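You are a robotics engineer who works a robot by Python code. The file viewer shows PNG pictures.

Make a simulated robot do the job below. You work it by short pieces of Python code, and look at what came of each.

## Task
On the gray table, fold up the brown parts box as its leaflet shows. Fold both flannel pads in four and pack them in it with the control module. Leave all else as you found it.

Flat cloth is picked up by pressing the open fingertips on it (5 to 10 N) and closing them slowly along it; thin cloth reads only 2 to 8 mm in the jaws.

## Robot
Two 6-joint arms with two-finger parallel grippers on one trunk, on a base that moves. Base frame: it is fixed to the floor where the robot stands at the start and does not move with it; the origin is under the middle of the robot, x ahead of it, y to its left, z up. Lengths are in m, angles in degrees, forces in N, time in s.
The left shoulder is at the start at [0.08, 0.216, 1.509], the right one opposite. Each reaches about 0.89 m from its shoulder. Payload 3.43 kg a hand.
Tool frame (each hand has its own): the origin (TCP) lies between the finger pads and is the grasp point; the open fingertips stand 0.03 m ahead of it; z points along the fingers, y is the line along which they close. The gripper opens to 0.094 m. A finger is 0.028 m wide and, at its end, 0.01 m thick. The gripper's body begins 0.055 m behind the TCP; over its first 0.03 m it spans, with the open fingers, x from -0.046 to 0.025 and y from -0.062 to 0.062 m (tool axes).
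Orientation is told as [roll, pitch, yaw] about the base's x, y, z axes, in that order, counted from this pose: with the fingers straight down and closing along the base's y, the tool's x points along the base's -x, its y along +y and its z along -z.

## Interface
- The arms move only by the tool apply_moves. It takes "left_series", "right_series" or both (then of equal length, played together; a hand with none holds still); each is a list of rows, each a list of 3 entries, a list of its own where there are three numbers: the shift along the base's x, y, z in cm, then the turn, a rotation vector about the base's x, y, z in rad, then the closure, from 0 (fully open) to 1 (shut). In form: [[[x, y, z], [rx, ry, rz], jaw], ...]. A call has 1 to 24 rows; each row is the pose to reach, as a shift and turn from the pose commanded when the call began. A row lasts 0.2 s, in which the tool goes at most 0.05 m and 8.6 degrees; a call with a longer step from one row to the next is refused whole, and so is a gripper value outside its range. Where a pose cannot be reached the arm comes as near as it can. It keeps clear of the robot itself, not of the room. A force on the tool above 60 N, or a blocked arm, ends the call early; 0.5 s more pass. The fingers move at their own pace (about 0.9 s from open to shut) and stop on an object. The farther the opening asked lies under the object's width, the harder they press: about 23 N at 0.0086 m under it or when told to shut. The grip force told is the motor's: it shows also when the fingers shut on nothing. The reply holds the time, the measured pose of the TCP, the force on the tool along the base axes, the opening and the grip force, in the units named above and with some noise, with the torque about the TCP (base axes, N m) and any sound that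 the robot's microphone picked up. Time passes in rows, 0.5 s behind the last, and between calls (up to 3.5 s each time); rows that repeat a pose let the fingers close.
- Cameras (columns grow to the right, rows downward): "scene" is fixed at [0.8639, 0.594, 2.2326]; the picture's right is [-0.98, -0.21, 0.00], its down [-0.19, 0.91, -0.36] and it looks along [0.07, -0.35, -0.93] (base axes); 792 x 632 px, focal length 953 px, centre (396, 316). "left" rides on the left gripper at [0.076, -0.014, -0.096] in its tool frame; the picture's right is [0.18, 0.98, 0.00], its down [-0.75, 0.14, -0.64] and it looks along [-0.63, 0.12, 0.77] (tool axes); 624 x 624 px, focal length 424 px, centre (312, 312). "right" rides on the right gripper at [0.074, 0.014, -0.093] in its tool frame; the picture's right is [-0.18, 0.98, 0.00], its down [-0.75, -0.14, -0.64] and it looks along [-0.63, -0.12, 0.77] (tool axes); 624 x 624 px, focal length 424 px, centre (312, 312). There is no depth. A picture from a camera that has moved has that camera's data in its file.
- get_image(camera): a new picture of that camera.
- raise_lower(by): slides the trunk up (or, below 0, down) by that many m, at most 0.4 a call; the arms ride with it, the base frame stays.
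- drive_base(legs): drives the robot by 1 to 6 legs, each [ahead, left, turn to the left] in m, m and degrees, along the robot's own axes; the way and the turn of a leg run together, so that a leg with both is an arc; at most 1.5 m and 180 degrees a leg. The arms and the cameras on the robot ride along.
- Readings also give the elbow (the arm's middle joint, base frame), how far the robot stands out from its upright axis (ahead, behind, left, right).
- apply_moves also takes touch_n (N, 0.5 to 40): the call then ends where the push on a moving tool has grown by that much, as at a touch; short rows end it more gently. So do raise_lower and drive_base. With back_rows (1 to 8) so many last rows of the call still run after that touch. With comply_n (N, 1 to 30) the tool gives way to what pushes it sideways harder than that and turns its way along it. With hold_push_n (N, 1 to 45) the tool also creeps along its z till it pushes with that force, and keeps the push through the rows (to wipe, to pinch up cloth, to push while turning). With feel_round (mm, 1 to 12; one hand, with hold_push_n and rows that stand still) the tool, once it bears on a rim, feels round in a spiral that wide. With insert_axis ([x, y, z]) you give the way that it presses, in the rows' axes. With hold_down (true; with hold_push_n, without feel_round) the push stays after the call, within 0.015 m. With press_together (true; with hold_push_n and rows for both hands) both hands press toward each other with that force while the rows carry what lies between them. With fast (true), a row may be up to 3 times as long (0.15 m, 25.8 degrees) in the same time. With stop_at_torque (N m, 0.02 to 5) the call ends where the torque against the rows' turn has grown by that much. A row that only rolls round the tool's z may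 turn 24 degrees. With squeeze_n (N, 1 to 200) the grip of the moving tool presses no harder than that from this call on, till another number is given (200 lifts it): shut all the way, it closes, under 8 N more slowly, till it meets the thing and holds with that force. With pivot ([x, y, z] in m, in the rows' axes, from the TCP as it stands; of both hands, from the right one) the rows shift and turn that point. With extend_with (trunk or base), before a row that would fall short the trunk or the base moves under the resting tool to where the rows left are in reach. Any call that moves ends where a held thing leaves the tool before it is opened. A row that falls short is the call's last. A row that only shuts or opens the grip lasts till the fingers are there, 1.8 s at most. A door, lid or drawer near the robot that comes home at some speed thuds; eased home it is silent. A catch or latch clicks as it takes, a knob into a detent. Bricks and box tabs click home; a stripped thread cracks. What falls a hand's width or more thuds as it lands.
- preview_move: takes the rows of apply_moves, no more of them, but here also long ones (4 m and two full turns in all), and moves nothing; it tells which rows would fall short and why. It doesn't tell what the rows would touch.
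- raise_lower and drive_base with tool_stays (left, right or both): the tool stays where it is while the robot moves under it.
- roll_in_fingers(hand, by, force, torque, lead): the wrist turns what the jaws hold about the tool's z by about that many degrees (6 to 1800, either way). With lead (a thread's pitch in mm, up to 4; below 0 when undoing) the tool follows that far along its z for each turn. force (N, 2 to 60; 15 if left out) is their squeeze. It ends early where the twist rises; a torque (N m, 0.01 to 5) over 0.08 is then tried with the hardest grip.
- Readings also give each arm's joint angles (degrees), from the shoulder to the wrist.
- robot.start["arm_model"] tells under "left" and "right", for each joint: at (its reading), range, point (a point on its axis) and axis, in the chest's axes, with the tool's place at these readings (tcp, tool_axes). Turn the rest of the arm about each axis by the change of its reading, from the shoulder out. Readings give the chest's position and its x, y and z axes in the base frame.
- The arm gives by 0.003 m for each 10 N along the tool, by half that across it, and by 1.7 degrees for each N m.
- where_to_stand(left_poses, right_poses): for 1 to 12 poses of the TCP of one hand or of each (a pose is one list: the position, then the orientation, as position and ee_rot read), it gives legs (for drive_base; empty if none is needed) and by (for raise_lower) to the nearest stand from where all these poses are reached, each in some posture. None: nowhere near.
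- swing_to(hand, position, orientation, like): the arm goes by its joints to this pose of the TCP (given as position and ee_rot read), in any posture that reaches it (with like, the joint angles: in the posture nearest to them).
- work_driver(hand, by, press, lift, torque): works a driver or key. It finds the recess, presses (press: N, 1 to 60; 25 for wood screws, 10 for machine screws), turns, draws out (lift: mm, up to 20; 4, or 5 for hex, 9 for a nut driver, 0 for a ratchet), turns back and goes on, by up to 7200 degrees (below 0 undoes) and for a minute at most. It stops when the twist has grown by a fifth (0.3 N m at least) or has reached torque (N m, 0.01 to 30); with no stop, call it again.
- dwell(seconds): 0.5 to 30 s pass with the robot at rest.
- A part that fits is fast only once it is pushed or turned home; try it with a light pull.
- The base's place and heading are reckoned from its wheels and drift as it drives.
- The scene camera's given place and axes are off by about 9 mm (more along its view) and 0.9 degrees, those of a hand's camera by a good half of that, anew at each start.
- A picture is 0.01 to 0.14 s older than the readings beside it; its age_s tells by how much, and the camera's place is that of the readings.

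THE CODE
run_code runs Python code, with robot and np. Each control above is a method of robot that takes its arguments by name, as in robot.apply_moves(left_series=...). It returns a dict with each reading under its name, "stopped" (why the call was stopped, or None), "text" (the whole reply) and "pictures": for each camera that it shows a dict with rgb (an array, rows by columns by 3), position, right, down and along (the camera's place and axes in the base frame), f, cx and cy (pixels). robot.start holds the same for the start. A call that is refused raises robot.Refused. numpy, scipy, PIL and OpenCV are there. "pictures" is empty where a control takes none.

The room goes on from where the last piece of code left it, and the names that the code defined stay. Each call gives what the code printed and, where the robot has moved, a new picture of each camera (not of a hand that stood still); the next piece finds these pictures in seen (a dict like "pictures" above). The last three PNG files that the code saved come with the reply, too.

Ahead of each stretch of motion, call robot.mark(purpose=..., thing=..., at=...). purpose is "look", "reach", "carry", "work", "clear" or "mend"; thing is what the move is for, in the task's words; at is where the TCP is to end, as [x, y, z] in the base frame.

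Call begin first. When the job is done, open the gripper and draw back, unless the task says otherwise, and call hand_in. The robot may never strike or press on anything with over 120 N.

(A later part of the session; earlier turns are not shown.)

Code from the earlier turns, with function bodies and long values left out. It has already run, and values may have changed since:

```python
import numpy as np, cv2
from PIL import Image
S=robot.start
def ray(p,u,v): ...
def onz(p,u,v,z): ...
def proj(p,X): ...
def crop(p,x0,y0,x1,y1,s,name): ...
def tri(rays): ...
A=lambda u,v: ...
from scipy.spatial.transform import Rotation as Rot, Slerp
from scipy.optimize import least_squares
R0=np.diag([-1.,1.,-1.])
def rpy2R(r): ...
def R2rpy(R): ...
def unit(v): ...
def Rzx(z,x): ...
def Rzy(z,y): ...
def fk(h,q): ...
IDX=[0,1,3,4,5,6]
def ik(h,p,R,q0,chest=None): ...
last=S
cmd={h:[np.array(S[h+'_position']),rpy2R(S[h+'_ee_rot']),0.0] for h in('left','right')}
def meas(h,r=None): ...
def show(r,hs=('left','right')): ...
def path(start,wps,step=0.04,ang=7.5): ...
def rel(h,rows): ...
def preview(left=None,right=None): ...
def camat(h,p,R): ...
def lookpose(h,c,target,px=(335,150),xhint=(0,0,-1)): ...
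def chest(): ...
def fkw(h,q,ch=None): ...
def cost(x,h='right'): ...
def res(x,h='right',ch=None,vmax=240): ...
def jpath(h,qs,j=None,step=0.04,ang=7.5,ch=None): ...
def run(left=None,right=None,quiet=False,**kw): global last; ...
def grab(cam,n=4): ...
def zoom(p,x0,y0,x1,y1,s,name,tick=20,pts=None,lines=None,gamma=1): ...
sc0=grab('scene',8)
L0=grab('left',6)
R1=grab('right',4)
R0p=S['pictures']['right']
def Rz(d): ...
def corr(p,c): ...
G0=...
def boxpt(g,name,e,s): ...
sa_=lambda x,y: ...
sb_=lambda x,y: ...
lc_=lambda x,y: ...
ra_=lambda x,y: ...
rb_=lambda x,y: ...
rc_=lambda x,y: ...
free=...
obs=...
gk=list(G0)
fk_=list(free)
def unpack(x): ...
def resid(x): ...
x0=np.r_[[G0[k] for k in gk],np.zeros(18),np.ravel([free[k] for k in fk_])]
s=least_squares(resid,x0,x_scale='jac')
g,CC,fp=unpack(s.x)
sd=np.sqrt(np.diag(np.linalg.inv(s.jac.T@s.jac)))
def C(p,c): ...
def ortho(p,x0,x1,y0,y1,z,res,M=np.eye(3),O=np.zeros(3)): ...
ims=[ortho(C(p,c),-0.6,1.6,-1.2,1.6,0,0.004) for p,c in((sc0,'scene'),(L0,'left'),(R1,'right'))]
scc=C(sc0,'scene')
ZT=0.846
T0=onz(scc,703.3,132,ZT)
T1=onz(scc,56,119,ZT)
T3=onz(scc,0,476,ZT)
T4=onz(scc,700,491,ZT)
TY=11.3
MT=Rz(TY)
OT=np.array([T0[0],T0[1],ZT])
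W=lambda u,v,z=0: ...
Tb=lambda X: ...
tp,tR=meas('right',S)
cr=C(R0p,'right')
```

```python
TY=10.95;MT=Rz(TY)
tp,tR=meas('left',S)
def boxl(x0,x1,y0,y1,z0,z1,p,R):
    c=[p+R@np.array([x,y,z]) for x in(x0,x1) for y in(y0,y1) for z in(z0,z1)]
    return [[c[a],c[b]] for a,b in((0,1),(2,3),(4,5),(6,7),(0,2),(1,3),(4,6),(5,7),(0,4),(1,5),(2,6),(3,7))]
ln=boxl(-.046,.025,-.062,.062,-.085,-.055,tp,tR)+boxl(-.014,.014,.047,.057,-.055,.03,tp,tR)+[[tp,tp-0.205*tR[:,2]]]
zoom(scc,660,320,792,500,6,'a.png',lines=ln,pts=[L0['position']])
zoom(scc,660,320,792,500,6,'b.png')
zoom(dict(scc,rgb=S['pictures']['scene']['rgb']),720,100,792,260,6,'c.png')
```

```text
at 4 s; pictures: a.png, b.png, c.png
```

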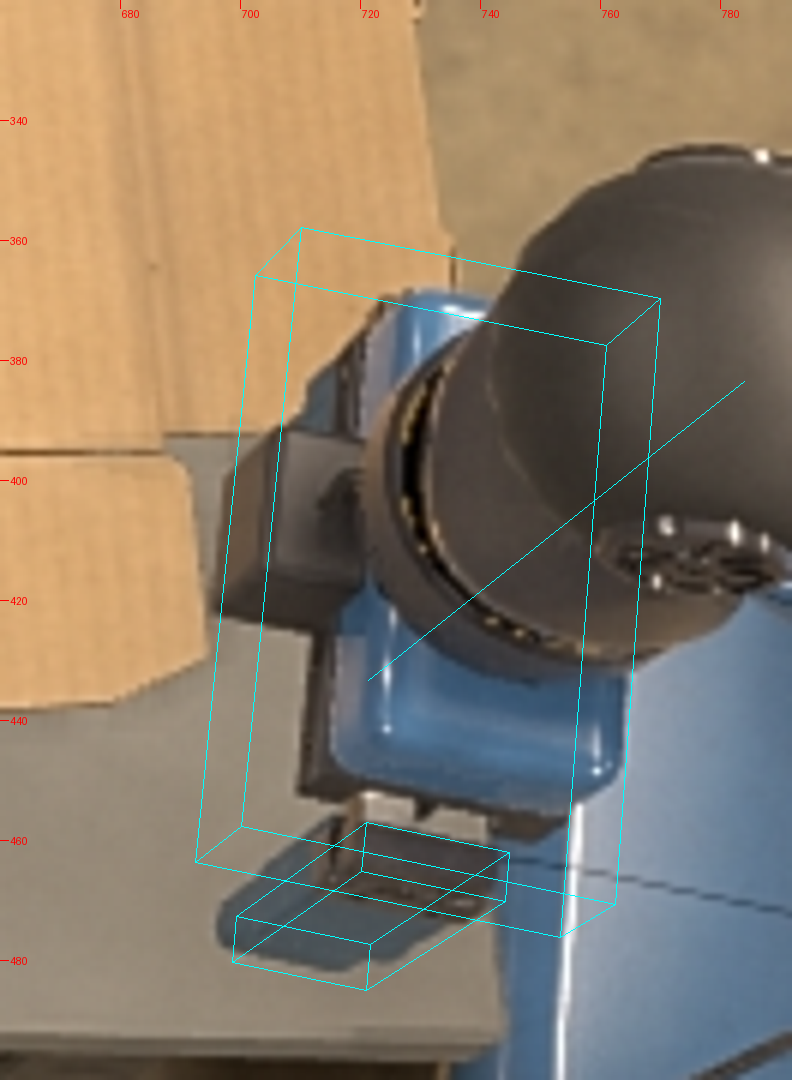

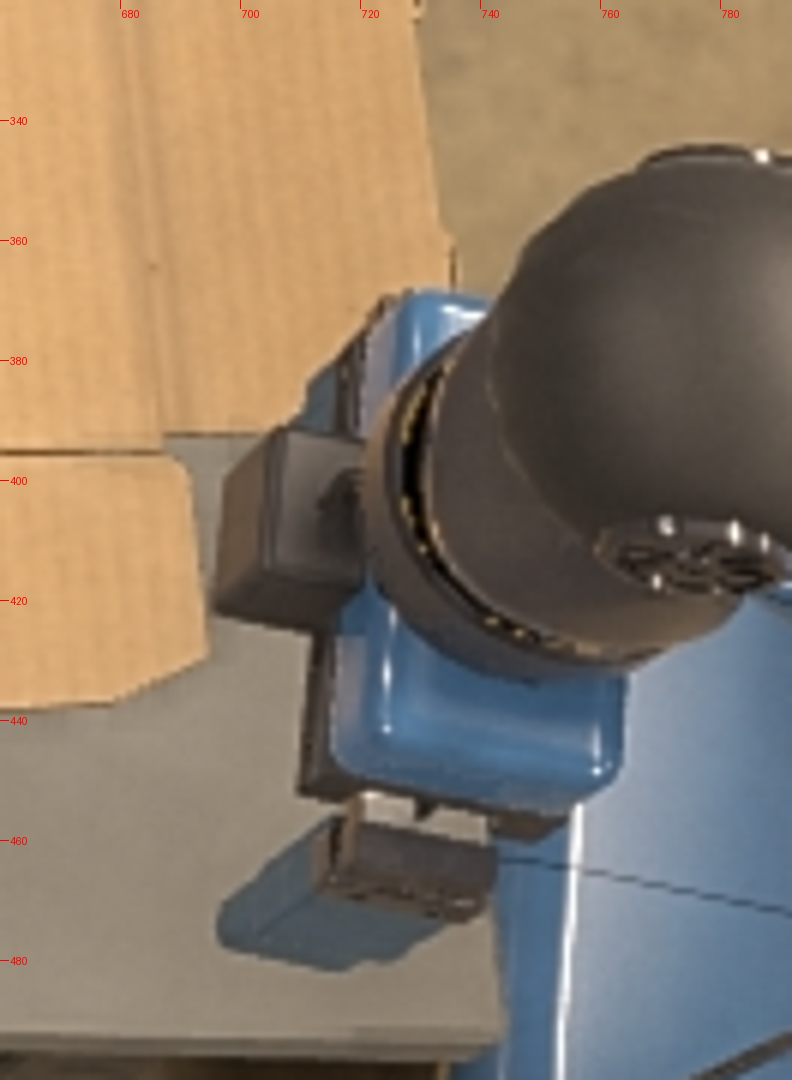

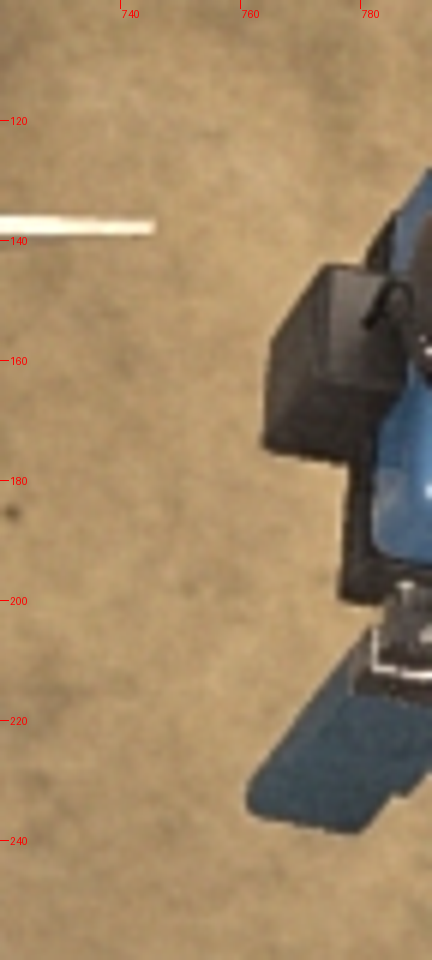

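```python
def sync(r):
    global last
    last=r
    for h in('left','right'):
        p,R=meas(h,r);cmd[h]=[p,R,cmd[h][2]]
goal=W(0.10,0.98);print(goal)
robot.mark(purpose='reach',thing='brown parts box',at=W(0.31,0.46,0.217).tolist())
r=robot.drive_base(legs=[[-0.03,0.48,-35]]);sync(r);show(r);print(r['robot x, y, heading'],r['stands out'])
```

```text
[0.4466 0.6013 0.846 ]
t 7.6 stopped: None
  left [0.6607 0.3443 1.0639] [0.1, 0.0, -33.5] F [1.8, 0.6, 1.8] T [-0.21, 0.37, -0.12] w 0.094 g 0.1 q [-0.9, 16.4, 0.0, 98.0, 0.0, -114.4, 0.9]
  right [ 0.5547 -0.231   1.315 ] [-4.1, -3.5, 72.0] F [-1.4, -0.6, 0.4] T [0.08, -0.28, 0.02] w 0.094 g 0.0 q [11.1, 75.6, 0.0, 32.8, 5.1, -106.3, -114.9]
[0.1098, 0.4585, -33.5] [0.82, 0.34, 0.38, 0.44]
at 8 s; pictures: scene, right, left
```

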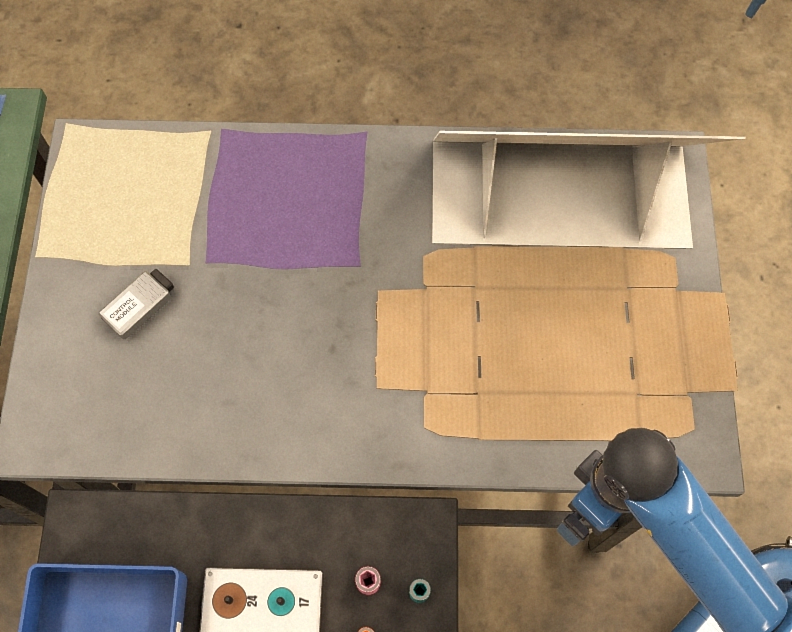

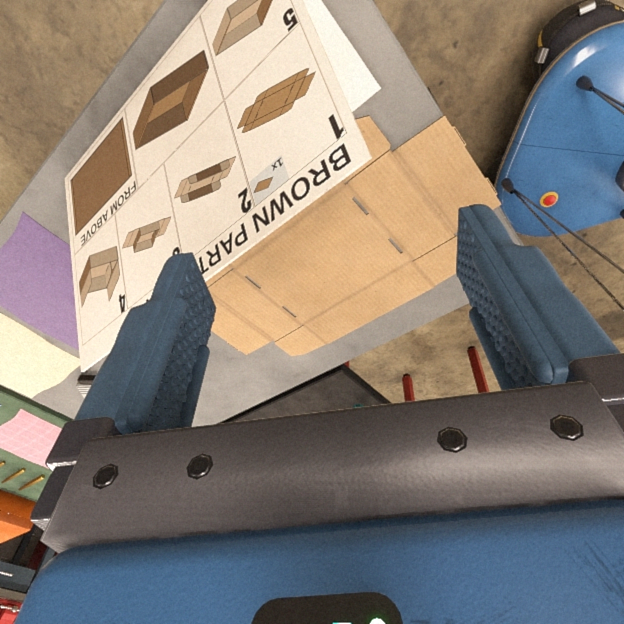

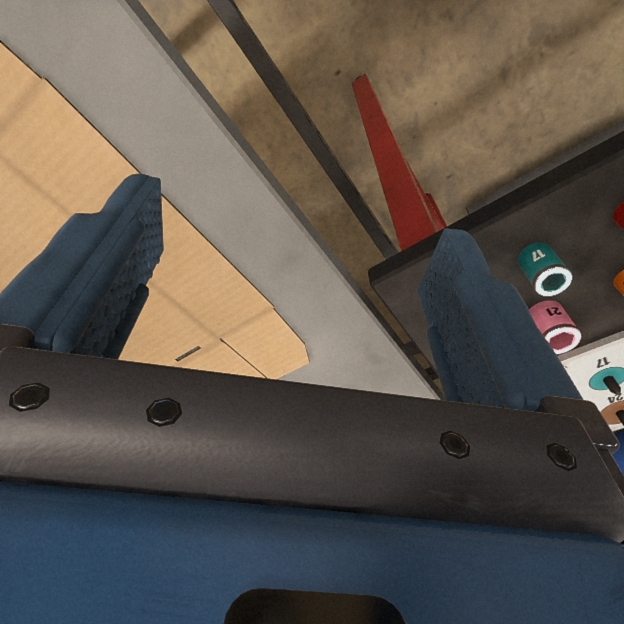

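```python
def leg(cur,tgt):
    d=np.array(tgt[:2])-cur[:2];t=tgt[2]-cur[2];m=np.radians(cur[2]+t/2);k=1 if abs(t)<1e-6 else np.radians(t/2)/np.sin(np.radians(t/2))
    return [float(k*(d[0]*np.cos(m)+d[1]*np.sin(m))),float(k*(-d[0]*np.sin(m)+d[1]*np.cos(m))),float(t)]
R2=seen['right'];L2=seen['left']
lg=leg(last['robot x, y, heading'],[*W(0.09,0.98)[:2],TY-90]);print(lg)
r=robot.drive_base(legs=[lg]);sync(r);show(r);print(r['robot x, y, heading'],r['stands out'],r['chest position'])
```

```text
[0.06606502270566085, 0.3596209570379071, -45.55]
t 10.3 stopped: None
  left [0.7462 0.1278 1.064 ] [0.1, 0.0, -78.9] F [1.3, -0.5, 0.4] T [0.03, 0.1, 0.04] w 0.094 g 0.1 q [-0.9, 16.4, 0.0, 98.0, 0.0, -114.4, 0.9]
  right [ 0.2624 -0.2009  1.3151] [-4.1, -3.5, 26.6] F [-0.6, 0.4, 0.3] T [-0.1, -0.29, -0.1] w 0.094 g 0.0 q [11.0, 75.6, 0.0, 32.8, 5.1, -106.3, -114.9]
[0.4461, 0.6002, -78.8] [0.82, 0.36, 0.38, 0.44] [0.4401, 0.5998, 1.5084]
at 10 s; pictures: scene, right, left
```

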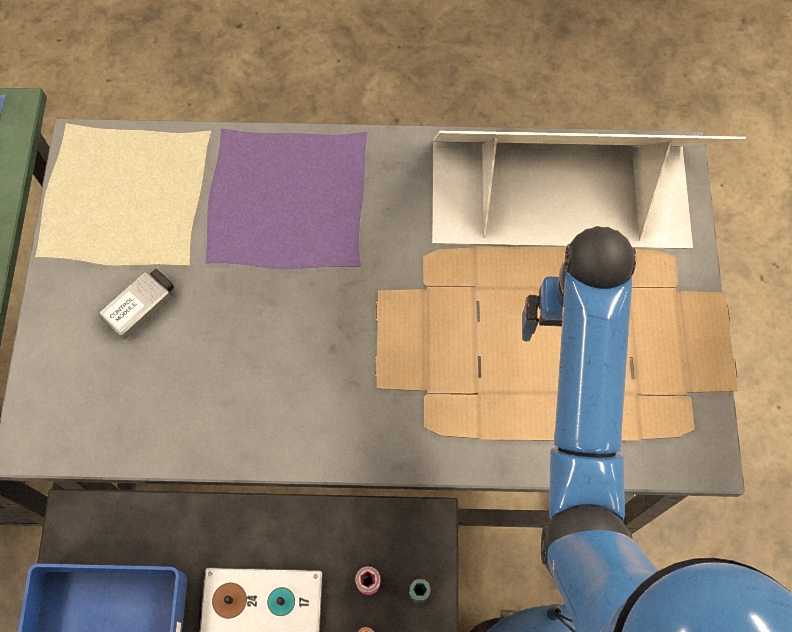

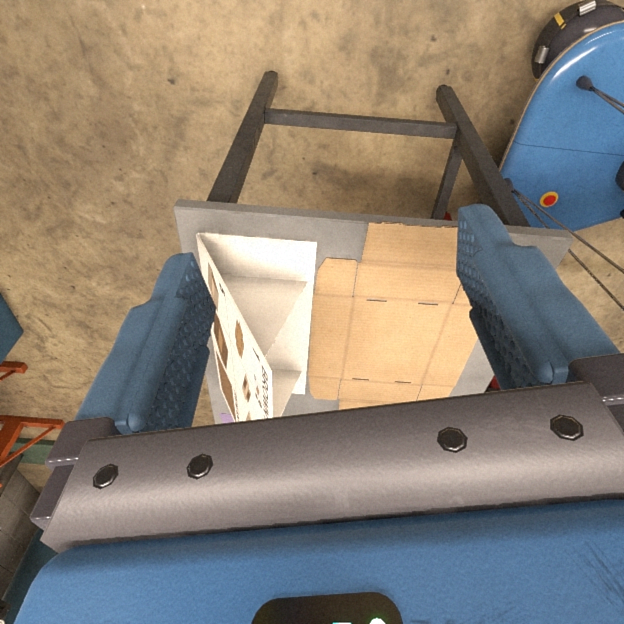

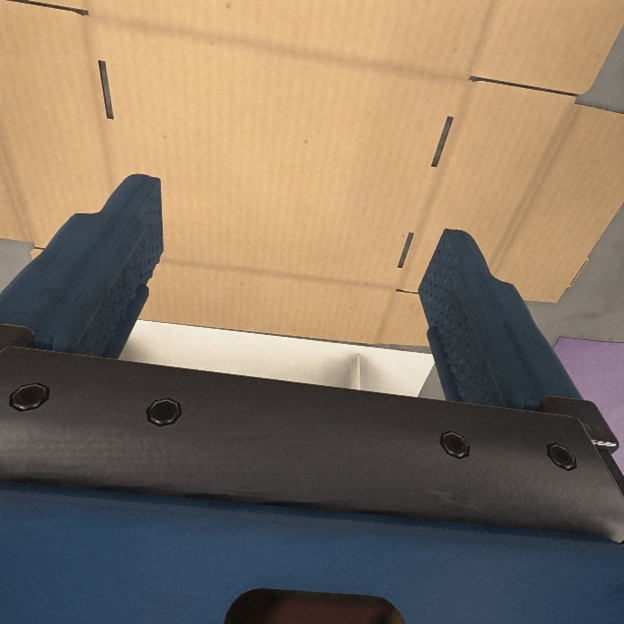

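```python
L3=grab('left',4);R3=grab('right',4);sc3=grab('scene',4)
zoom(L3,0,0,312,330,4,'a.png');zoom(L3,340,50,624,380,4,'b.png');zoom(R3,290,200,590,420,5,'c.png')
```

```text
at 10 s; pictures: a.png, b.png, c.png
```

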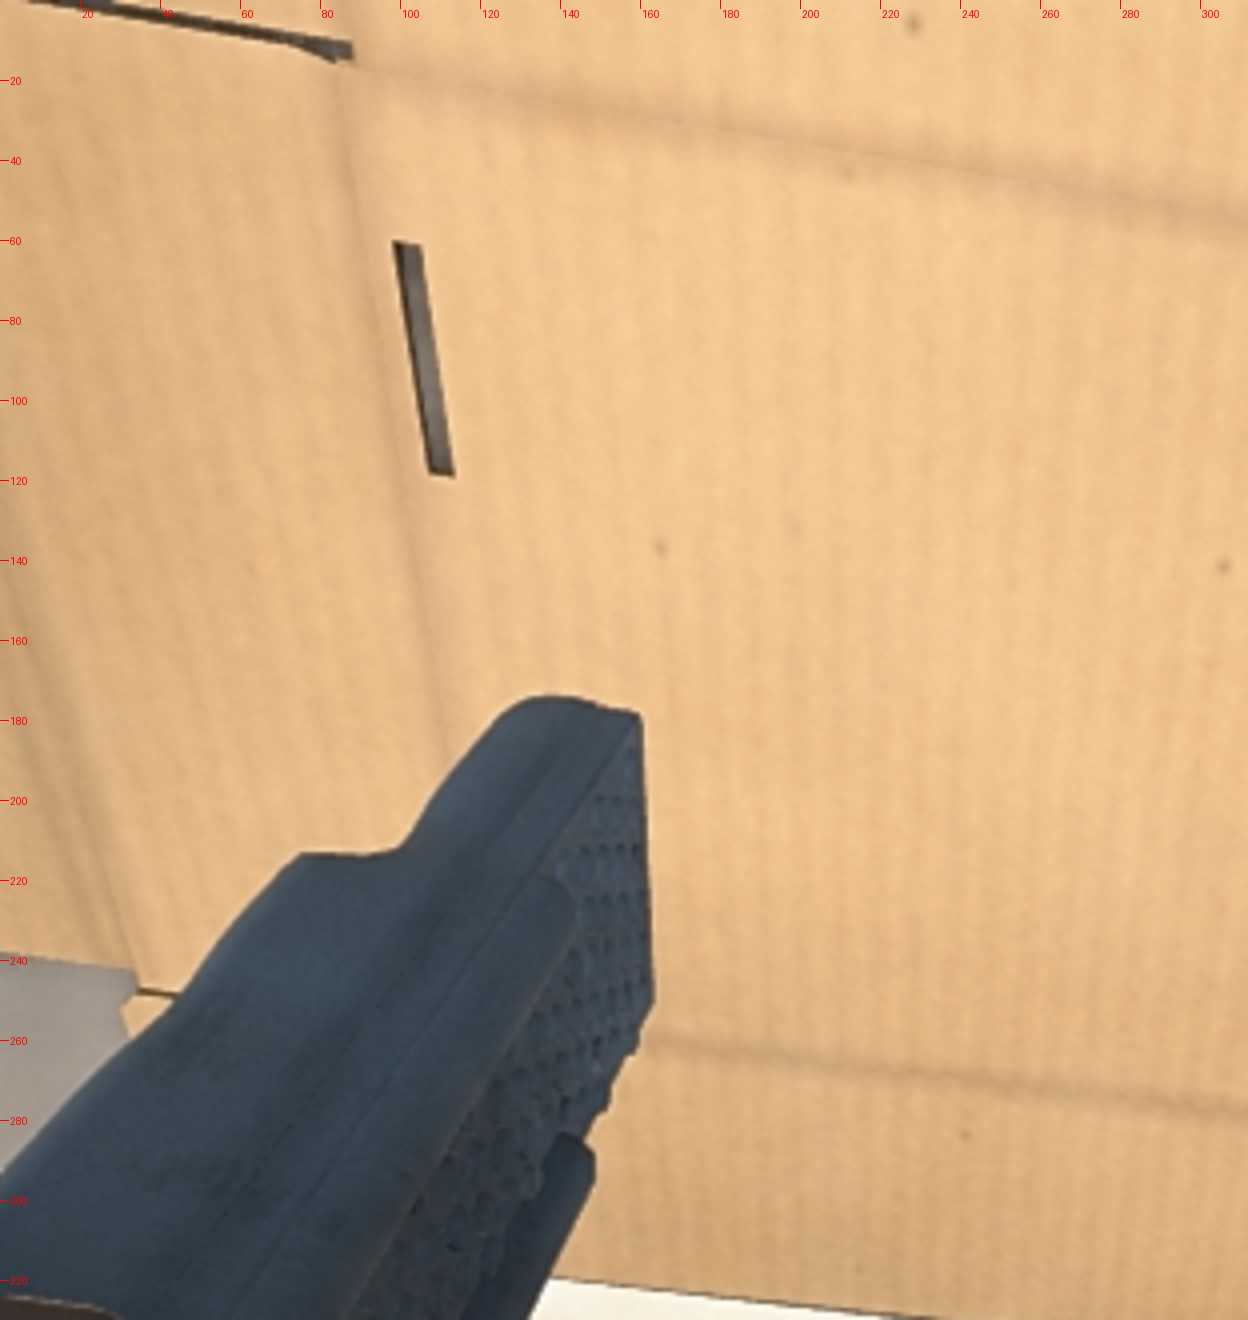

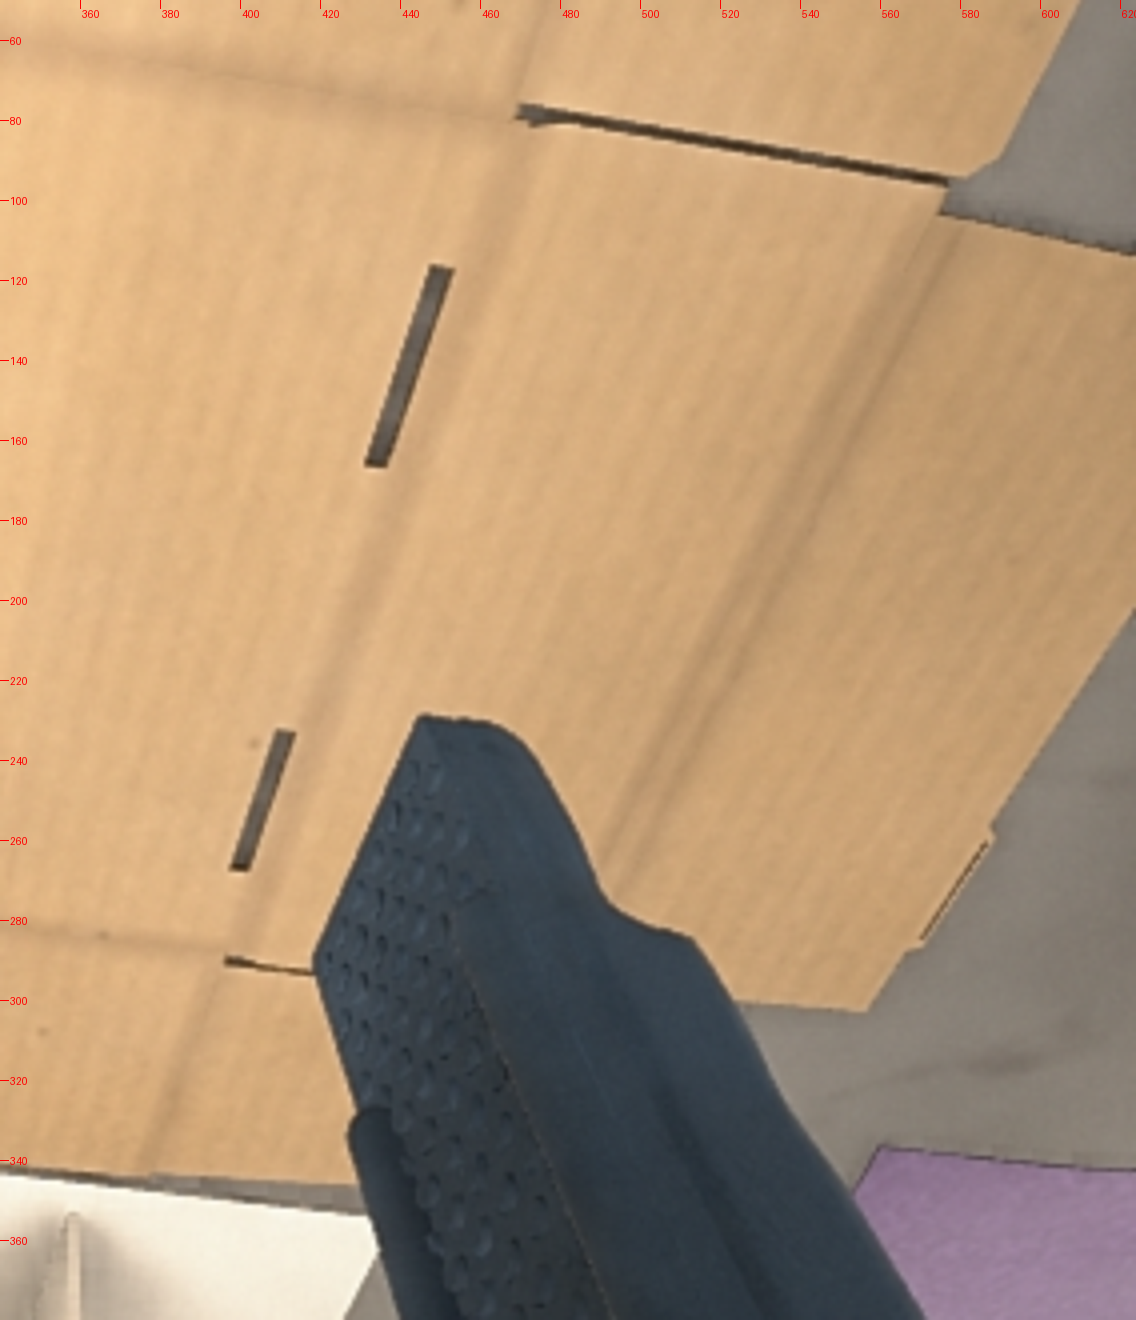

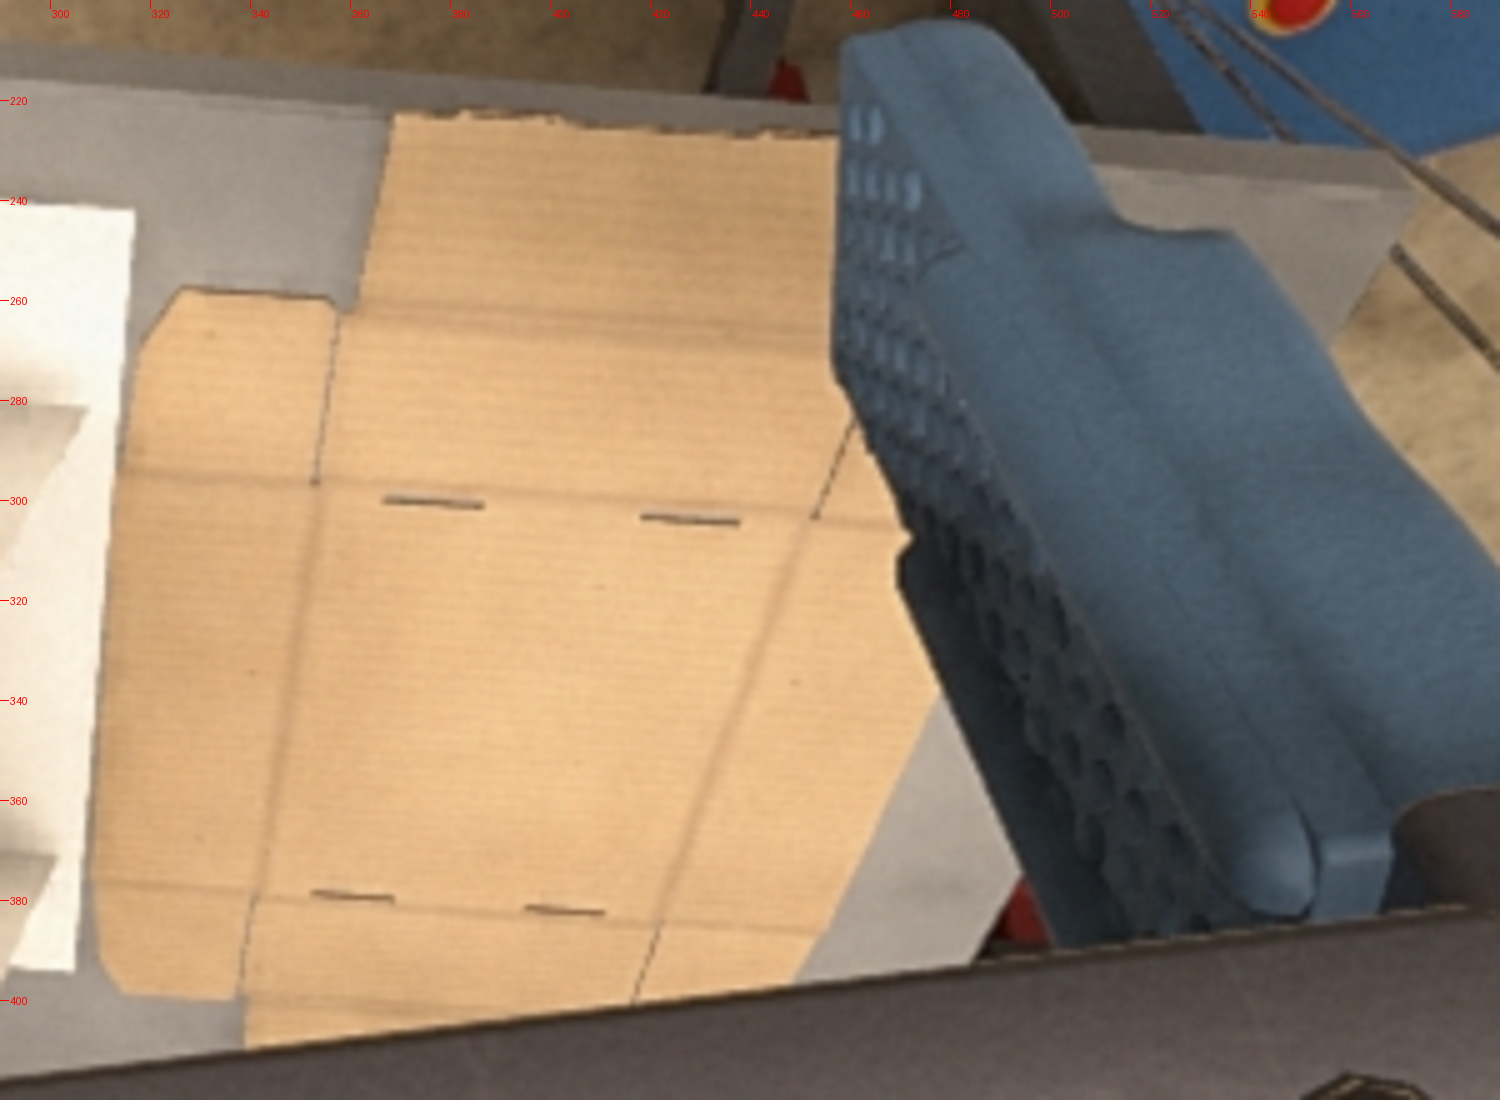

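```python
obs2=[]
la=lambda x,y:(x/4,y/4);lb=lambda x,y:(340+x/4,50+y/4);rc=lambda x,y:(290+x/5,200+y/5)
for n,uv in [(('cut',-1,1),la(353,54)),(('slot',-1,1),la(425,362)),(('ib',-1,-1),la(134,971)),(('oc',-1,-1),la(138,988)),(('eb',-1,-1),la(121,1008)),
  (('cut',1,1),lb(518,114)),(('slot',1,1),lb(408,370)),(('slot',1,-1),lb(262,803)),(('cut',1,-1),lb(225,961)),(('oc',1,1),lb(948,187)),(('ib',1,1),lb(938,213)),(('ec',1,1),lb(965,177)),(('eb',1,1),lb(1000,158)),(('it',1,-1),lb(867,1011)),(('wc',1,-1),lb(148,1178))]: obs2.append((L3,'left',n,uv))
for n,uv in [(('it',-1,-1),(395,114)),(('ib',-1,-1),(357,312)),(('eb',-1,-1),(329,298)),(('et',-1,-1),(181,289)),(('t1',-1,-1),(141,346)),(('cut',-1,-1),(315,485)),(('cut',-1,1),(815,519)),(('slot',-1,-1),(434,501)),(('slot',-1,1),(690,518)),(('slot',1,-1),(353,894)),(('slot',1,1),(565,908)),(('et',1,-1),(121,992)),('st2',(135,210))]: obs2.append((R3,'right',n,rc(*uv)))
fing=[('left',L3,(1,-1),la(640,713)),('left',L3,(-1,-1),la(655,1000)),('left',L3,(1,1),lb(420,716)),('left',L3,(-1,1),lb(313,961)),
      ('right',R3,(1,1),rc(841,41)),('right',R3,(-1,1),rc(832,365)),('right',R3,(1,-1),(192,253)),('right',R3,(-1,-1),(215,309))]
tp3={h:meas(h) for h in('left','right')}
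def moved(p,o,c=np.array([0.44,0.6,0])):
    M=Rz(np.degrees(o[2]));q=dict(p);q['position']=M@(p['position']-c)+c+[o[0],o[1],0]
    for k in('right','down','along'): q[k]=M@p[k]
    return q
def resid2(x):
    r=list(resid(x[:-6]));g,cc,fp=unpack(x[:-6]);o=x[-6:-3];fw,fy,fz=x[-3:]
    for p,c,n,uv in obs2:
        X=fp[n] if isinstance(n,str) else boxpt(g,*n)
        r+=list((proj(moved(corr(p,cc[c]),o),X)-uv)/0.5)
    for h,p,(sx,sy),uv in fing:
        r+=list((proj(corr(p,cc[h]),tp3[h][0]+tp3[h][1]@[sx*fw,sy*fy,fz])-uv)/2.0)
    r+=[(g['La']-0.1222)/1e-4,(fz-0.03)/0.001,(fy-0.047)/0.0005]+[g[k]/0.3 for k in gk if k[0] in 'weoi' and k[1] in 'LRFN']
    return np.array(r)
s2=least_squares(resid2,np.r_[s.x,0,0,0,0.013,0.047,0.03],x_scale='jac');g,CC,fp=unpack(s2.x[:-6]);odo=s2.x[-6:-3]
sd=np.sqrt(np.diag(np.linalg.inv(s2.jac.T@s2.jac)))
print('rms',np.sqrt(np.mean(s2.fun**2)),s2.x[-6:],sd[:4])
print({k:round(float(g[k]),4) for k in gk});print(CC,fp)
print(s2.fun[-29:-13].round(1))
```

```text
rms 0.9051853485107086 [-0.0042 -0.0125 -0.0278  0.0132  0.0468  0.0305] [0.0006 0.0005 0.0013 0.1077]
{'x': 0.7246, 'y': 0.0446, 'z': 0.849, 'yaw': 11.772, 'La': 0.1222, 'Wb': 0.0882, 'H': 0.0706, 'Lw': 0.1202, 'E': 0.0816, 'e1': 0.057, 'eh1': 0.0651, 'eh2': 0.0532, 'eb': 0.0054, 'ec': 0.0773, 'Ho': 0.0744, 'Wo': 0.0879, 'Wi': 0.0838, 'Wt': 0.0804, 'Hi': 0.0769, 'sa': 0.1164, 'sb': 0.0459, 'wL': 0.1754, 'wR': 0.0808, 'eLF': 0.2655, 'eLN': 0.2123, 'eRF': -0.2213, 'eRN': -0.0311, 'oF': 0.0054, 'oN': 0.0119, 'iF': 0.1216, 'iN': 0.0443, 'St': 0.008}
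{'scene': array([ 0.005 ,  0.0059,  0.0001,  0.0115,  0.0005, -0.0028]), 'left': array([ 0.0031,  0.0019,  0.0021, -0.0022, -0.0042,  0.0005]), 'right': array([-0.0056, -0.0039, -0.0125, -0.0015,  0.0005,  0.0046])} {'tc1': array([ 0.5302, -0.3815,  0.8455]), 'st2': array([ 0.5301, -0.1579,  0.8486]), 'top1': array([ 0.9482, -0.1187,  1.1115]), 'pc': array([ 1.0893, -0.2601,  0.8481]), 'blk': array([0.8238, 0.3143, 0.8345])}
[-0.   0.6 -0.2  0.6  0.6  0.1  0.5  0.3 -0.5 -0.1 -0.8 -0.5 -0.6 -0.1 -0.  -0.3]
at 10 s; pictures: none, as the robot has not moved
```

```python
c_=np.array([0.44,0.6,0]);Mo=Rz(np.degrees(odo[2]))
new=lambda X:Mo.T@(np.array(X)-c_-[odo[0],odo[1],0])+c_
def newcam(p):
    q=dict(p);q['position']=new(p['position'])
    for k in('right','down','along'): q[k]=Mo.T@p[k]
    return q
SCN={k:v for k,v in newcam(C(sc0,'scene')).items() if k!='rgb'}
def scene(n=4): return dict(SCN,rgb=grab('scene',n)['rgb'])
def hand(h,n=3): return C(grab(h,n),h)
ZT=0.847
scc=dict(SCN,rgb=sc0['rgb'])
T0=onz(scc,703.3,132,ZT);T1=onz(scc,56,119,ZT);TY=float(np.degrees(np.arctan2(*(T1-T0)[1::-1])));MT=Rz(TY);OT=T0.copy()
print(TY,Tb(onz(scc,0,476,ZT)),Tb(onz(scc,700,491,ZT)))
BO=new([g['x'],g['y'],ZT]);BY=g['yaw']-90-np.degrees(odo[2]);print(BO,BY,Tb(BO))
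B=lambda x,y,z=0:BO+Rz(BY)@np.array([x,y,z])
Bd=lambda x,y,z:Rz(BY)@np.array([x,y,z],float)
Bi=lambda P:Rz(BY).T@(np.array(P)-BO)
def BR(yaw,tx=0,ty=0):
    "tool down, yawed; then the wrist leans toward +X by tx and toward +Y by ty (degrees)"
    return Rz(BY)@Rot.from_rotvec(np.radians([-ty,tx,0])).as_matrix()@Rz(yaw)@R0
J=lambda w:1-w/0.094
def tip(P,R,w,side=0,x=0):
    "TCP pose that puts the pad edge of the finger on tool side (+1,-1; 0 the middle) at P"
    return (np.array(P)-R@np.array([x,side*w/2,0.03]),R,J(w))
def parts(h,w):
    s=-1 if h=='left' else 1;a=w/2
    return {'f+':(-.014,.014,a,a+.010,.005,.03),'f-':(-.014,.014,-a-.010,-a,.005,.03),'F+':(-.015,.015,a,a+.016,-.055,.005),'F-':(-.015,.015,-a-.016,-a,-.055,.005),
     'body':(-.025,.025,-max(.052,a+.015),max(.052,a+.015),-.12,-.055),'blk':(-.046,-.025,-.017,.017,-.105,-.062),'cam':(.025,.105,s*.014-.025,s*.014+.025,-.135,-.08),'wrist':(-.038,.038,-.038,.038,-.245,-.12)}
def bpts(b,d=0.006):
    ax=[np.linspace(b[2*i],b[2*i+1],max(2,int((b[2*i+1]-b[2*i])/d)+1)) for i in range(3)]
    return np.stack(np.meshgrid(*ax,indexing='ij'),-1).reshape(-1,3)
from scipy.spatial import cKDTree
def gpts(h,pose,skip=()):
    p,R,j=pose;out=[];nm=[]
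    for k,b in parts(h,0.094*(1-j)).items():
        if k in skip: continue
        q=bpts(b,0.004 if k[0] in 'fF' else 0.008);out.append(q@R.T+p);nm+=[k]*len(q)
    return np.vstack(out),nm
def gap(a,b):
    d,i=cKDTree(b[0]).query(a[0]);k=d.argmin();return round(float(d[k]),3),a[1][k],b[1][i[k]]
def standpts():
    P=[]
    for u in np.arange(0.035,0.465,0.01):
        for s_ in np.linspace(0,1,30): P.append(W(u,0.03+0.148*s_,0.265*s_))
    for u in(0.125,0.375):
        for s_ in np.linspace(0,1,25): P.append(W(u,0.212-0.06*s_,0.21*s_))
    return np.array(P),['stand']*len(P)
STP=standpts()
def check(h,rows,dz=0,q=None,every=1,other=None,obst=None):
    q=np.array(last[h+'_joint angles'] if q is None else q);c,Cm=chest();ch=(c+[0,0,dz],Cm)
    for i,r_ in enumerate(rows):
        q,e,P=ik(h,r_[0],r_[1],q,ch)
        if i%every==0 or i==len(rows)-1 or e>1e-3:
            G=gpts(h,r_);s_=f'{i} {Bi(r_[0])} q{q[IDX].round()} e{e:.3f} stand{gap(G,STP)[0]}'
            if other is not None: s_+=f' other{gap(G,gpts("left" if h=="right" else "right",other[min(i,len(other)-1)] if isinstance(other,list) else other))}'
            if obst is not None: s_+=f' box{gap(G,obst)}'
            print(s_)
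    return q
zoom(dict(SCN,rgb=sc3['rgb']),360,100,792,500,3,'a.png',pts=list(STP[0][::7])+[B(x,y,.002) for x in(-.088,.088) for y in(-.122,.122)])
BO_=BO.copy()
print('slide');check('left',[tip(B(0,0),BR(-90),0.094),tip(B(-.092,-.06),BR(-90),0.094)],-0.12)
BO=B(-.092,-.06)
hold=tip(B(0,-0.025),BR(0,0,-28),0)
print('hold');check('right',[hold],-0.12,q=[-30,30,0,80,0,-90,0])
print('fold');check('left',[tip(B(-.16,.04),BR(-90,-20),.06,-1),tip(B(-.16,.04),BR(-90,-20),.06,1),tip(B(-.05,.04,.035),BR(-90,-20),.06,-1),tip(B(.16,.04),BR(-90,4),.06,1),tip(B(.05,.04,.035),BR(-90,4),.06,1)],-0.12,other=hold)
print(Rz(BY).T@BR(-90));BO=BO_
```

```text
12.44450662913041 [1.0869 0.6134 0.    ] [0.0641 0.612  0.    ]
[0.7437 0.0653 0.847 ] -76.63649731346474 [0.2675 0.3821 0.    ]
slide
0 [0.   0.   0.03] q[ -2.  25.  73.   0. -98. -85.] e0.000 stand0.143
1 [-0.092 -0.06   0.03 ] q[ -12.   11.   93.    0. -104.  -76.] e0.000 stand0.21
hold
0 [-0.     -0.0391  0.0265] q[-27.  18.  78.  25. -84.  25.] e0.000 stand0.226
fold
0 [-0.1421  0.04    0.0385] q[-15. -24. 127.  -6. -84. -73.] e0.000 stand0.372 other(0.057, 'blk', 'cam')
1 [-0.1985  0.04    0.0179] q[-21. -33. 128.  -8. -77. -66.] e0.000 stand0.425 other(0.09, 'body', 'cam')
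2 [-0.0321  0.04    0.0735] q[ -9.  -5. 118.  -4. -93. -80.] e0.000 stand0.275 other(0.032, 'blk', 'body')
3 [0.1322 0.04   0.032 ] q[ -4.  36.  55.   1. -95. -84.] e0.000 stand0.108 other(0.069, 'body', 'body')
4 [0.0222 0.04   0.067 ] q[  -6.   16.   92.    1. -113.  -82.] e0.000 stand0.221 other(0.026, 'blk', 'body')
[[-0.  1.  0.]
 [ 1.  0.  0.]
 [ 0.  0. -1.]]
at 10 s; pictures: a.png
```

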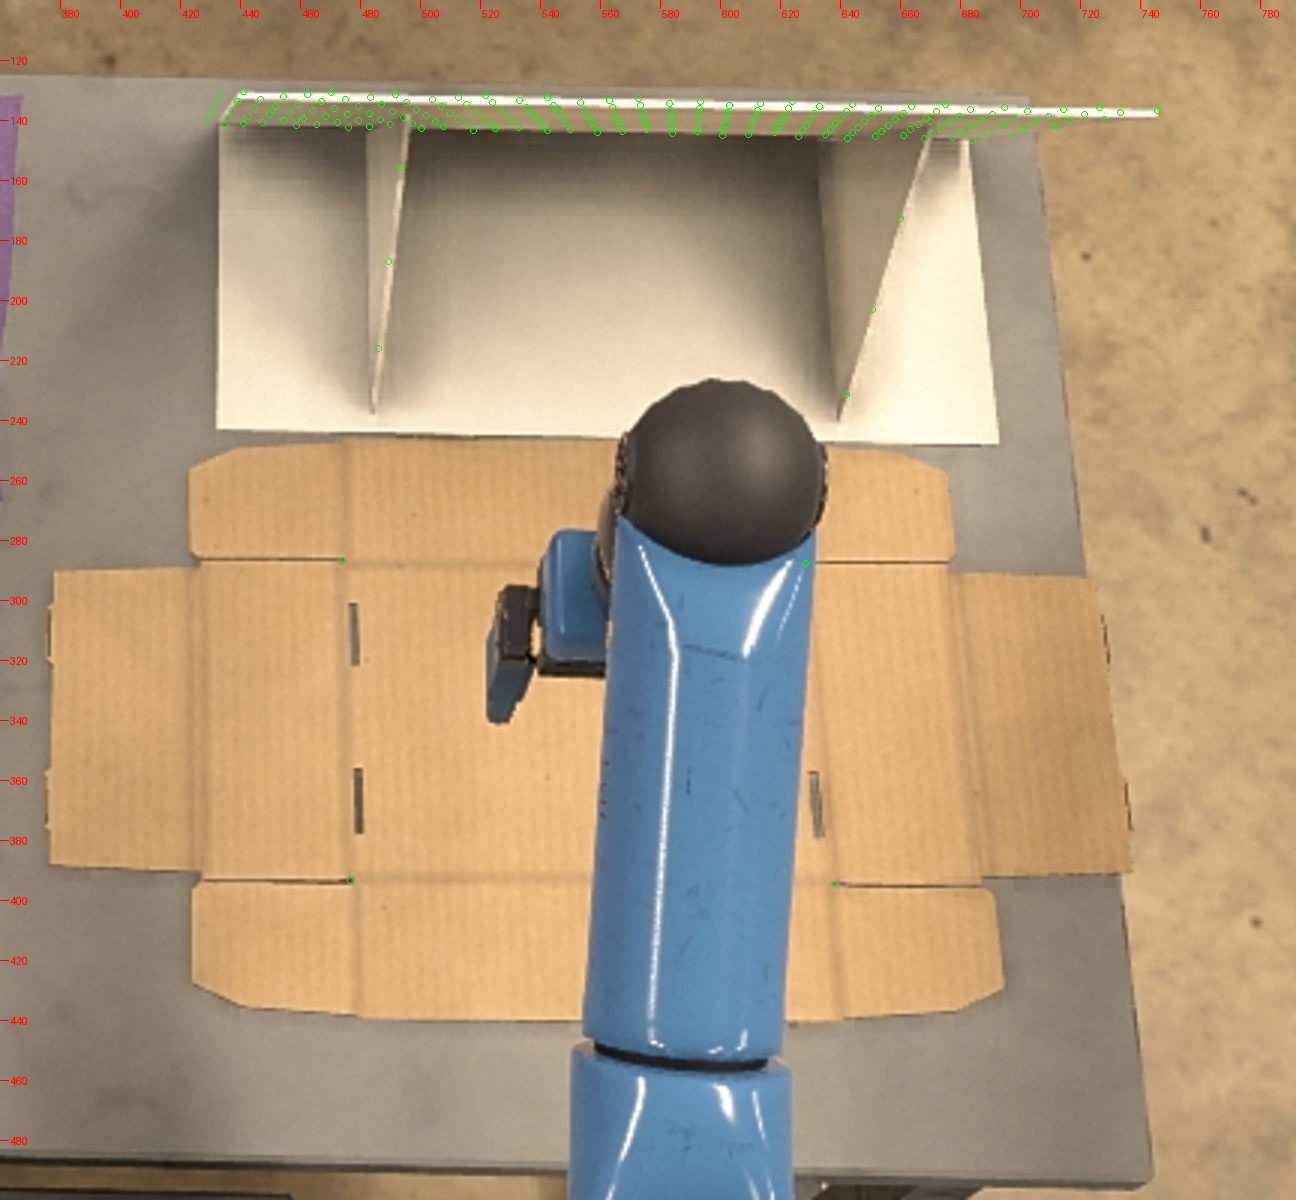

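```python
robot.mark(purpose='reach',thing='brown parts box',at=B(0,0,0.032).tolist())
r=robot.raise_lower(by=-0.09);sync(r);print(r['chest position'])
lrows=path(cmd['left'],[tip(B(0,0,0.014),BR(-90),0.094)])
rr=tip(B(-0.092,-0.21,0.07),BR(0,0,-28),0)
qr,e,_=ik('right',rr[0],rr[1],[-10,20,0,90,20,-90,10]);print(qr,e)
rrows=jpath('right',[last['right_joint angles'],qr],j=1.0,step=0.045,ang=8)
rrows[-1]=rr
lrows=path(cmd['left'],[tip(B(0,0,0.014),BR(-90),0.094)+(len(rrows),)])
check('right',rrows,every=3,other=lrows);check('left',lrows,every=4)
preview(lrows,rrows)
```

```text
[0.4432, 0.5995, 1.4188]
[-11.2032  12.683    0.      93.1509  28.0726 -99.8084  15.3211] 2.2267966922762737e-10
0 [ 0.1486 -0.5007  0.3497] q[   9.   71.   38.    7. -106. -105.] e0.000 stand0.25 other(0.464, 'blk', 'wrist')
3 [ 0.1308 -0.4235  0.2675] q[   5.   57.   51.   12. -105.  -77.] e0.000 stand0.183 other(0.369, 'f+', 'body')
6 [ 0.0867 -0.3506  0.1971] q[  -0.   44.   64.   17. -103.  -49.] e0.000 stand0.132 other(0.286, 'body', 'wrist')
9 [ 0.0206 -0.2873  0.142 ] q[  -5.   30.   76.   22. -102.  -21.] e0.000 stand0.16 other(0.211, 'f+', 'blk')
12 [-0.062  -0.2374  0.1047] q[ -10.   17.   89.   26. -100.    6.] e0.000 stand0.229 other(0.17, 'f+', 'blk')
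13 [-0.092  -0.2241  0.0965] q[ -11.   13.   93.   28. -100.   15.] e0.000 stand0.256 other(0.167, 'body', 'blk')
0 [-0.055   0.018   0.1209] q[  -1.   17.   96.   -0. -113.   -5.] e0.000 stand0.215
4 [-0.038   0.0124  0.0972] q[  -2.   19.   89.   -0. -108.  -30.] e0.000 stand0.186
8 [-0.0211  0.0069  0.0736] q[  -2.   21.   82.   -0. -102.  -54.] e0.000 stand0.165
12 [-0.0042  0.0014  0.0499] q[ -3.  24.  73.  -0. -97. -79.] e0.000 stand0.148
13 [0.    0.    0.044] q[ -3.  24.  71.  -0. -95. -85.] e0.000 stand0.146
every row is in reach
at 12 s; pictures: scene, right, left
```

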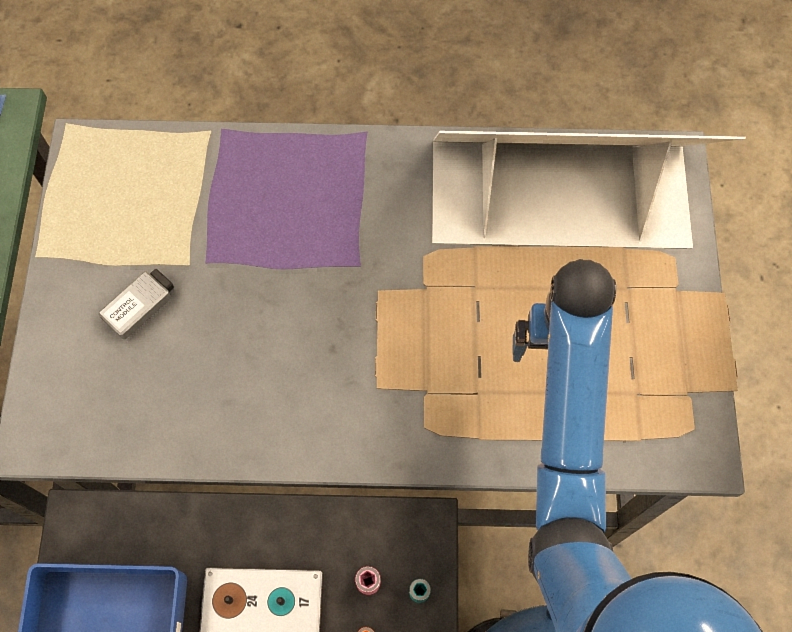

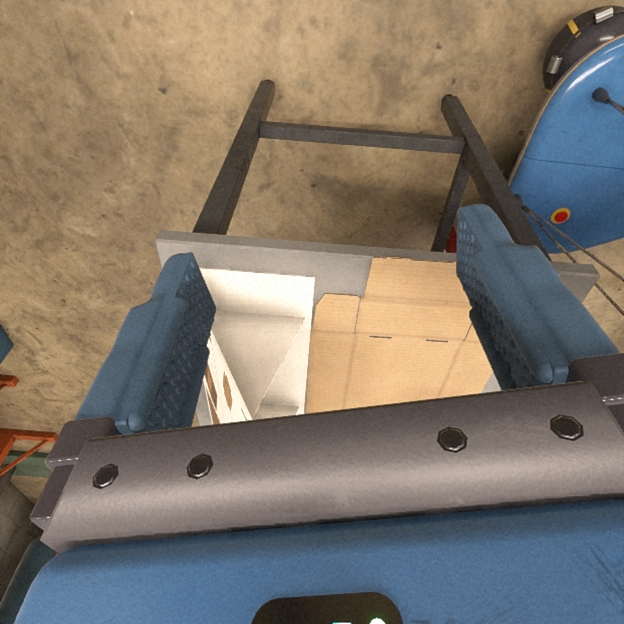

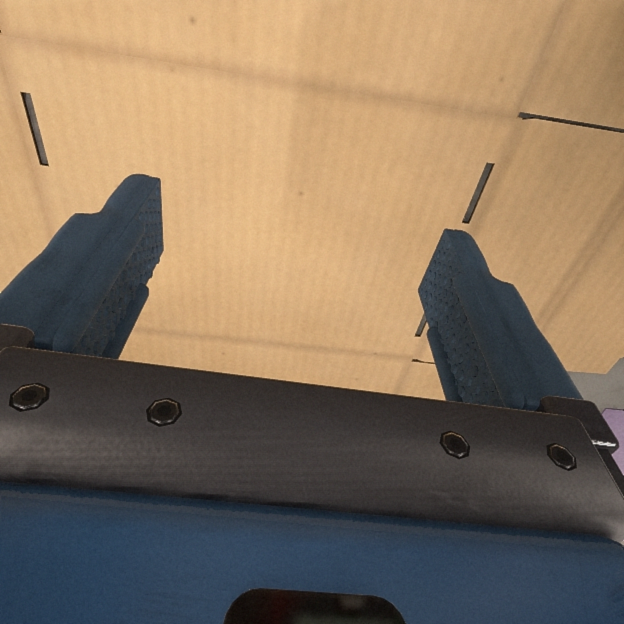

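```python
r=run(lrows,rrows)
r=run(left=path(cmd['left'],[tip(B(0,0,-0.006),BR(-90),0.094)+(10,)]),touch_n=5)
print(Bi(meas('left')[0]))
```

```text
t 15.3 stopped: None
  left [0.7435 0.0657 0.8904] [-0.1, 0.1, -166.4] F [-0.4, -1.9, 0.9] T [0.24, 0.12, 0.16] w 0.094 g 0.0 q [-2.8, 24.4, 0.0, 70.8, -0.1, -95.2, -84.8]
  right [0.5043 0.1033 0.9431] [28.0, 0.0, -76.6] F [-2.1, 0.4, -0.6] T [0.0, -0.46, -0.09] w 0.0 g 17.3 q [-11.2, 12.7, 0.0, 93.2, 28.1, -99.8, 15.3]
   ["left joints allow a turn about the tool's z of: [80.0, -250.0]", "right joints allow a turn about the tool's z of: [150.0, -180.0]"]
t 17.0 stopped: stopped in row 6 (left hand): the force on the tool changed by as much as was asked; the commanded pose now lies on the row's line, as far along as the tool got
  left [0.7434 0.0655 0.8832] [0.0, 0.1, -166.5] F [0.5, -0.7, 5.2] T [0.04, 0.03, 0.08] w 0.0939 g 0.1 q [-2.8, 24.4, 0.0, 69.4, -0.1, -93.8, -84.9]
   ["left joints allow a turn about the tool's z of: [80.0, -250.0]", "stopped in row 6 (left hand): the force on the tool changed by as much as was asked; the commanded pose now lies on the row's line, as far along as the tool got"]
[-0.0002 -0.0003  0.0362]
at 17 s; pictures: scene, right, left
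```

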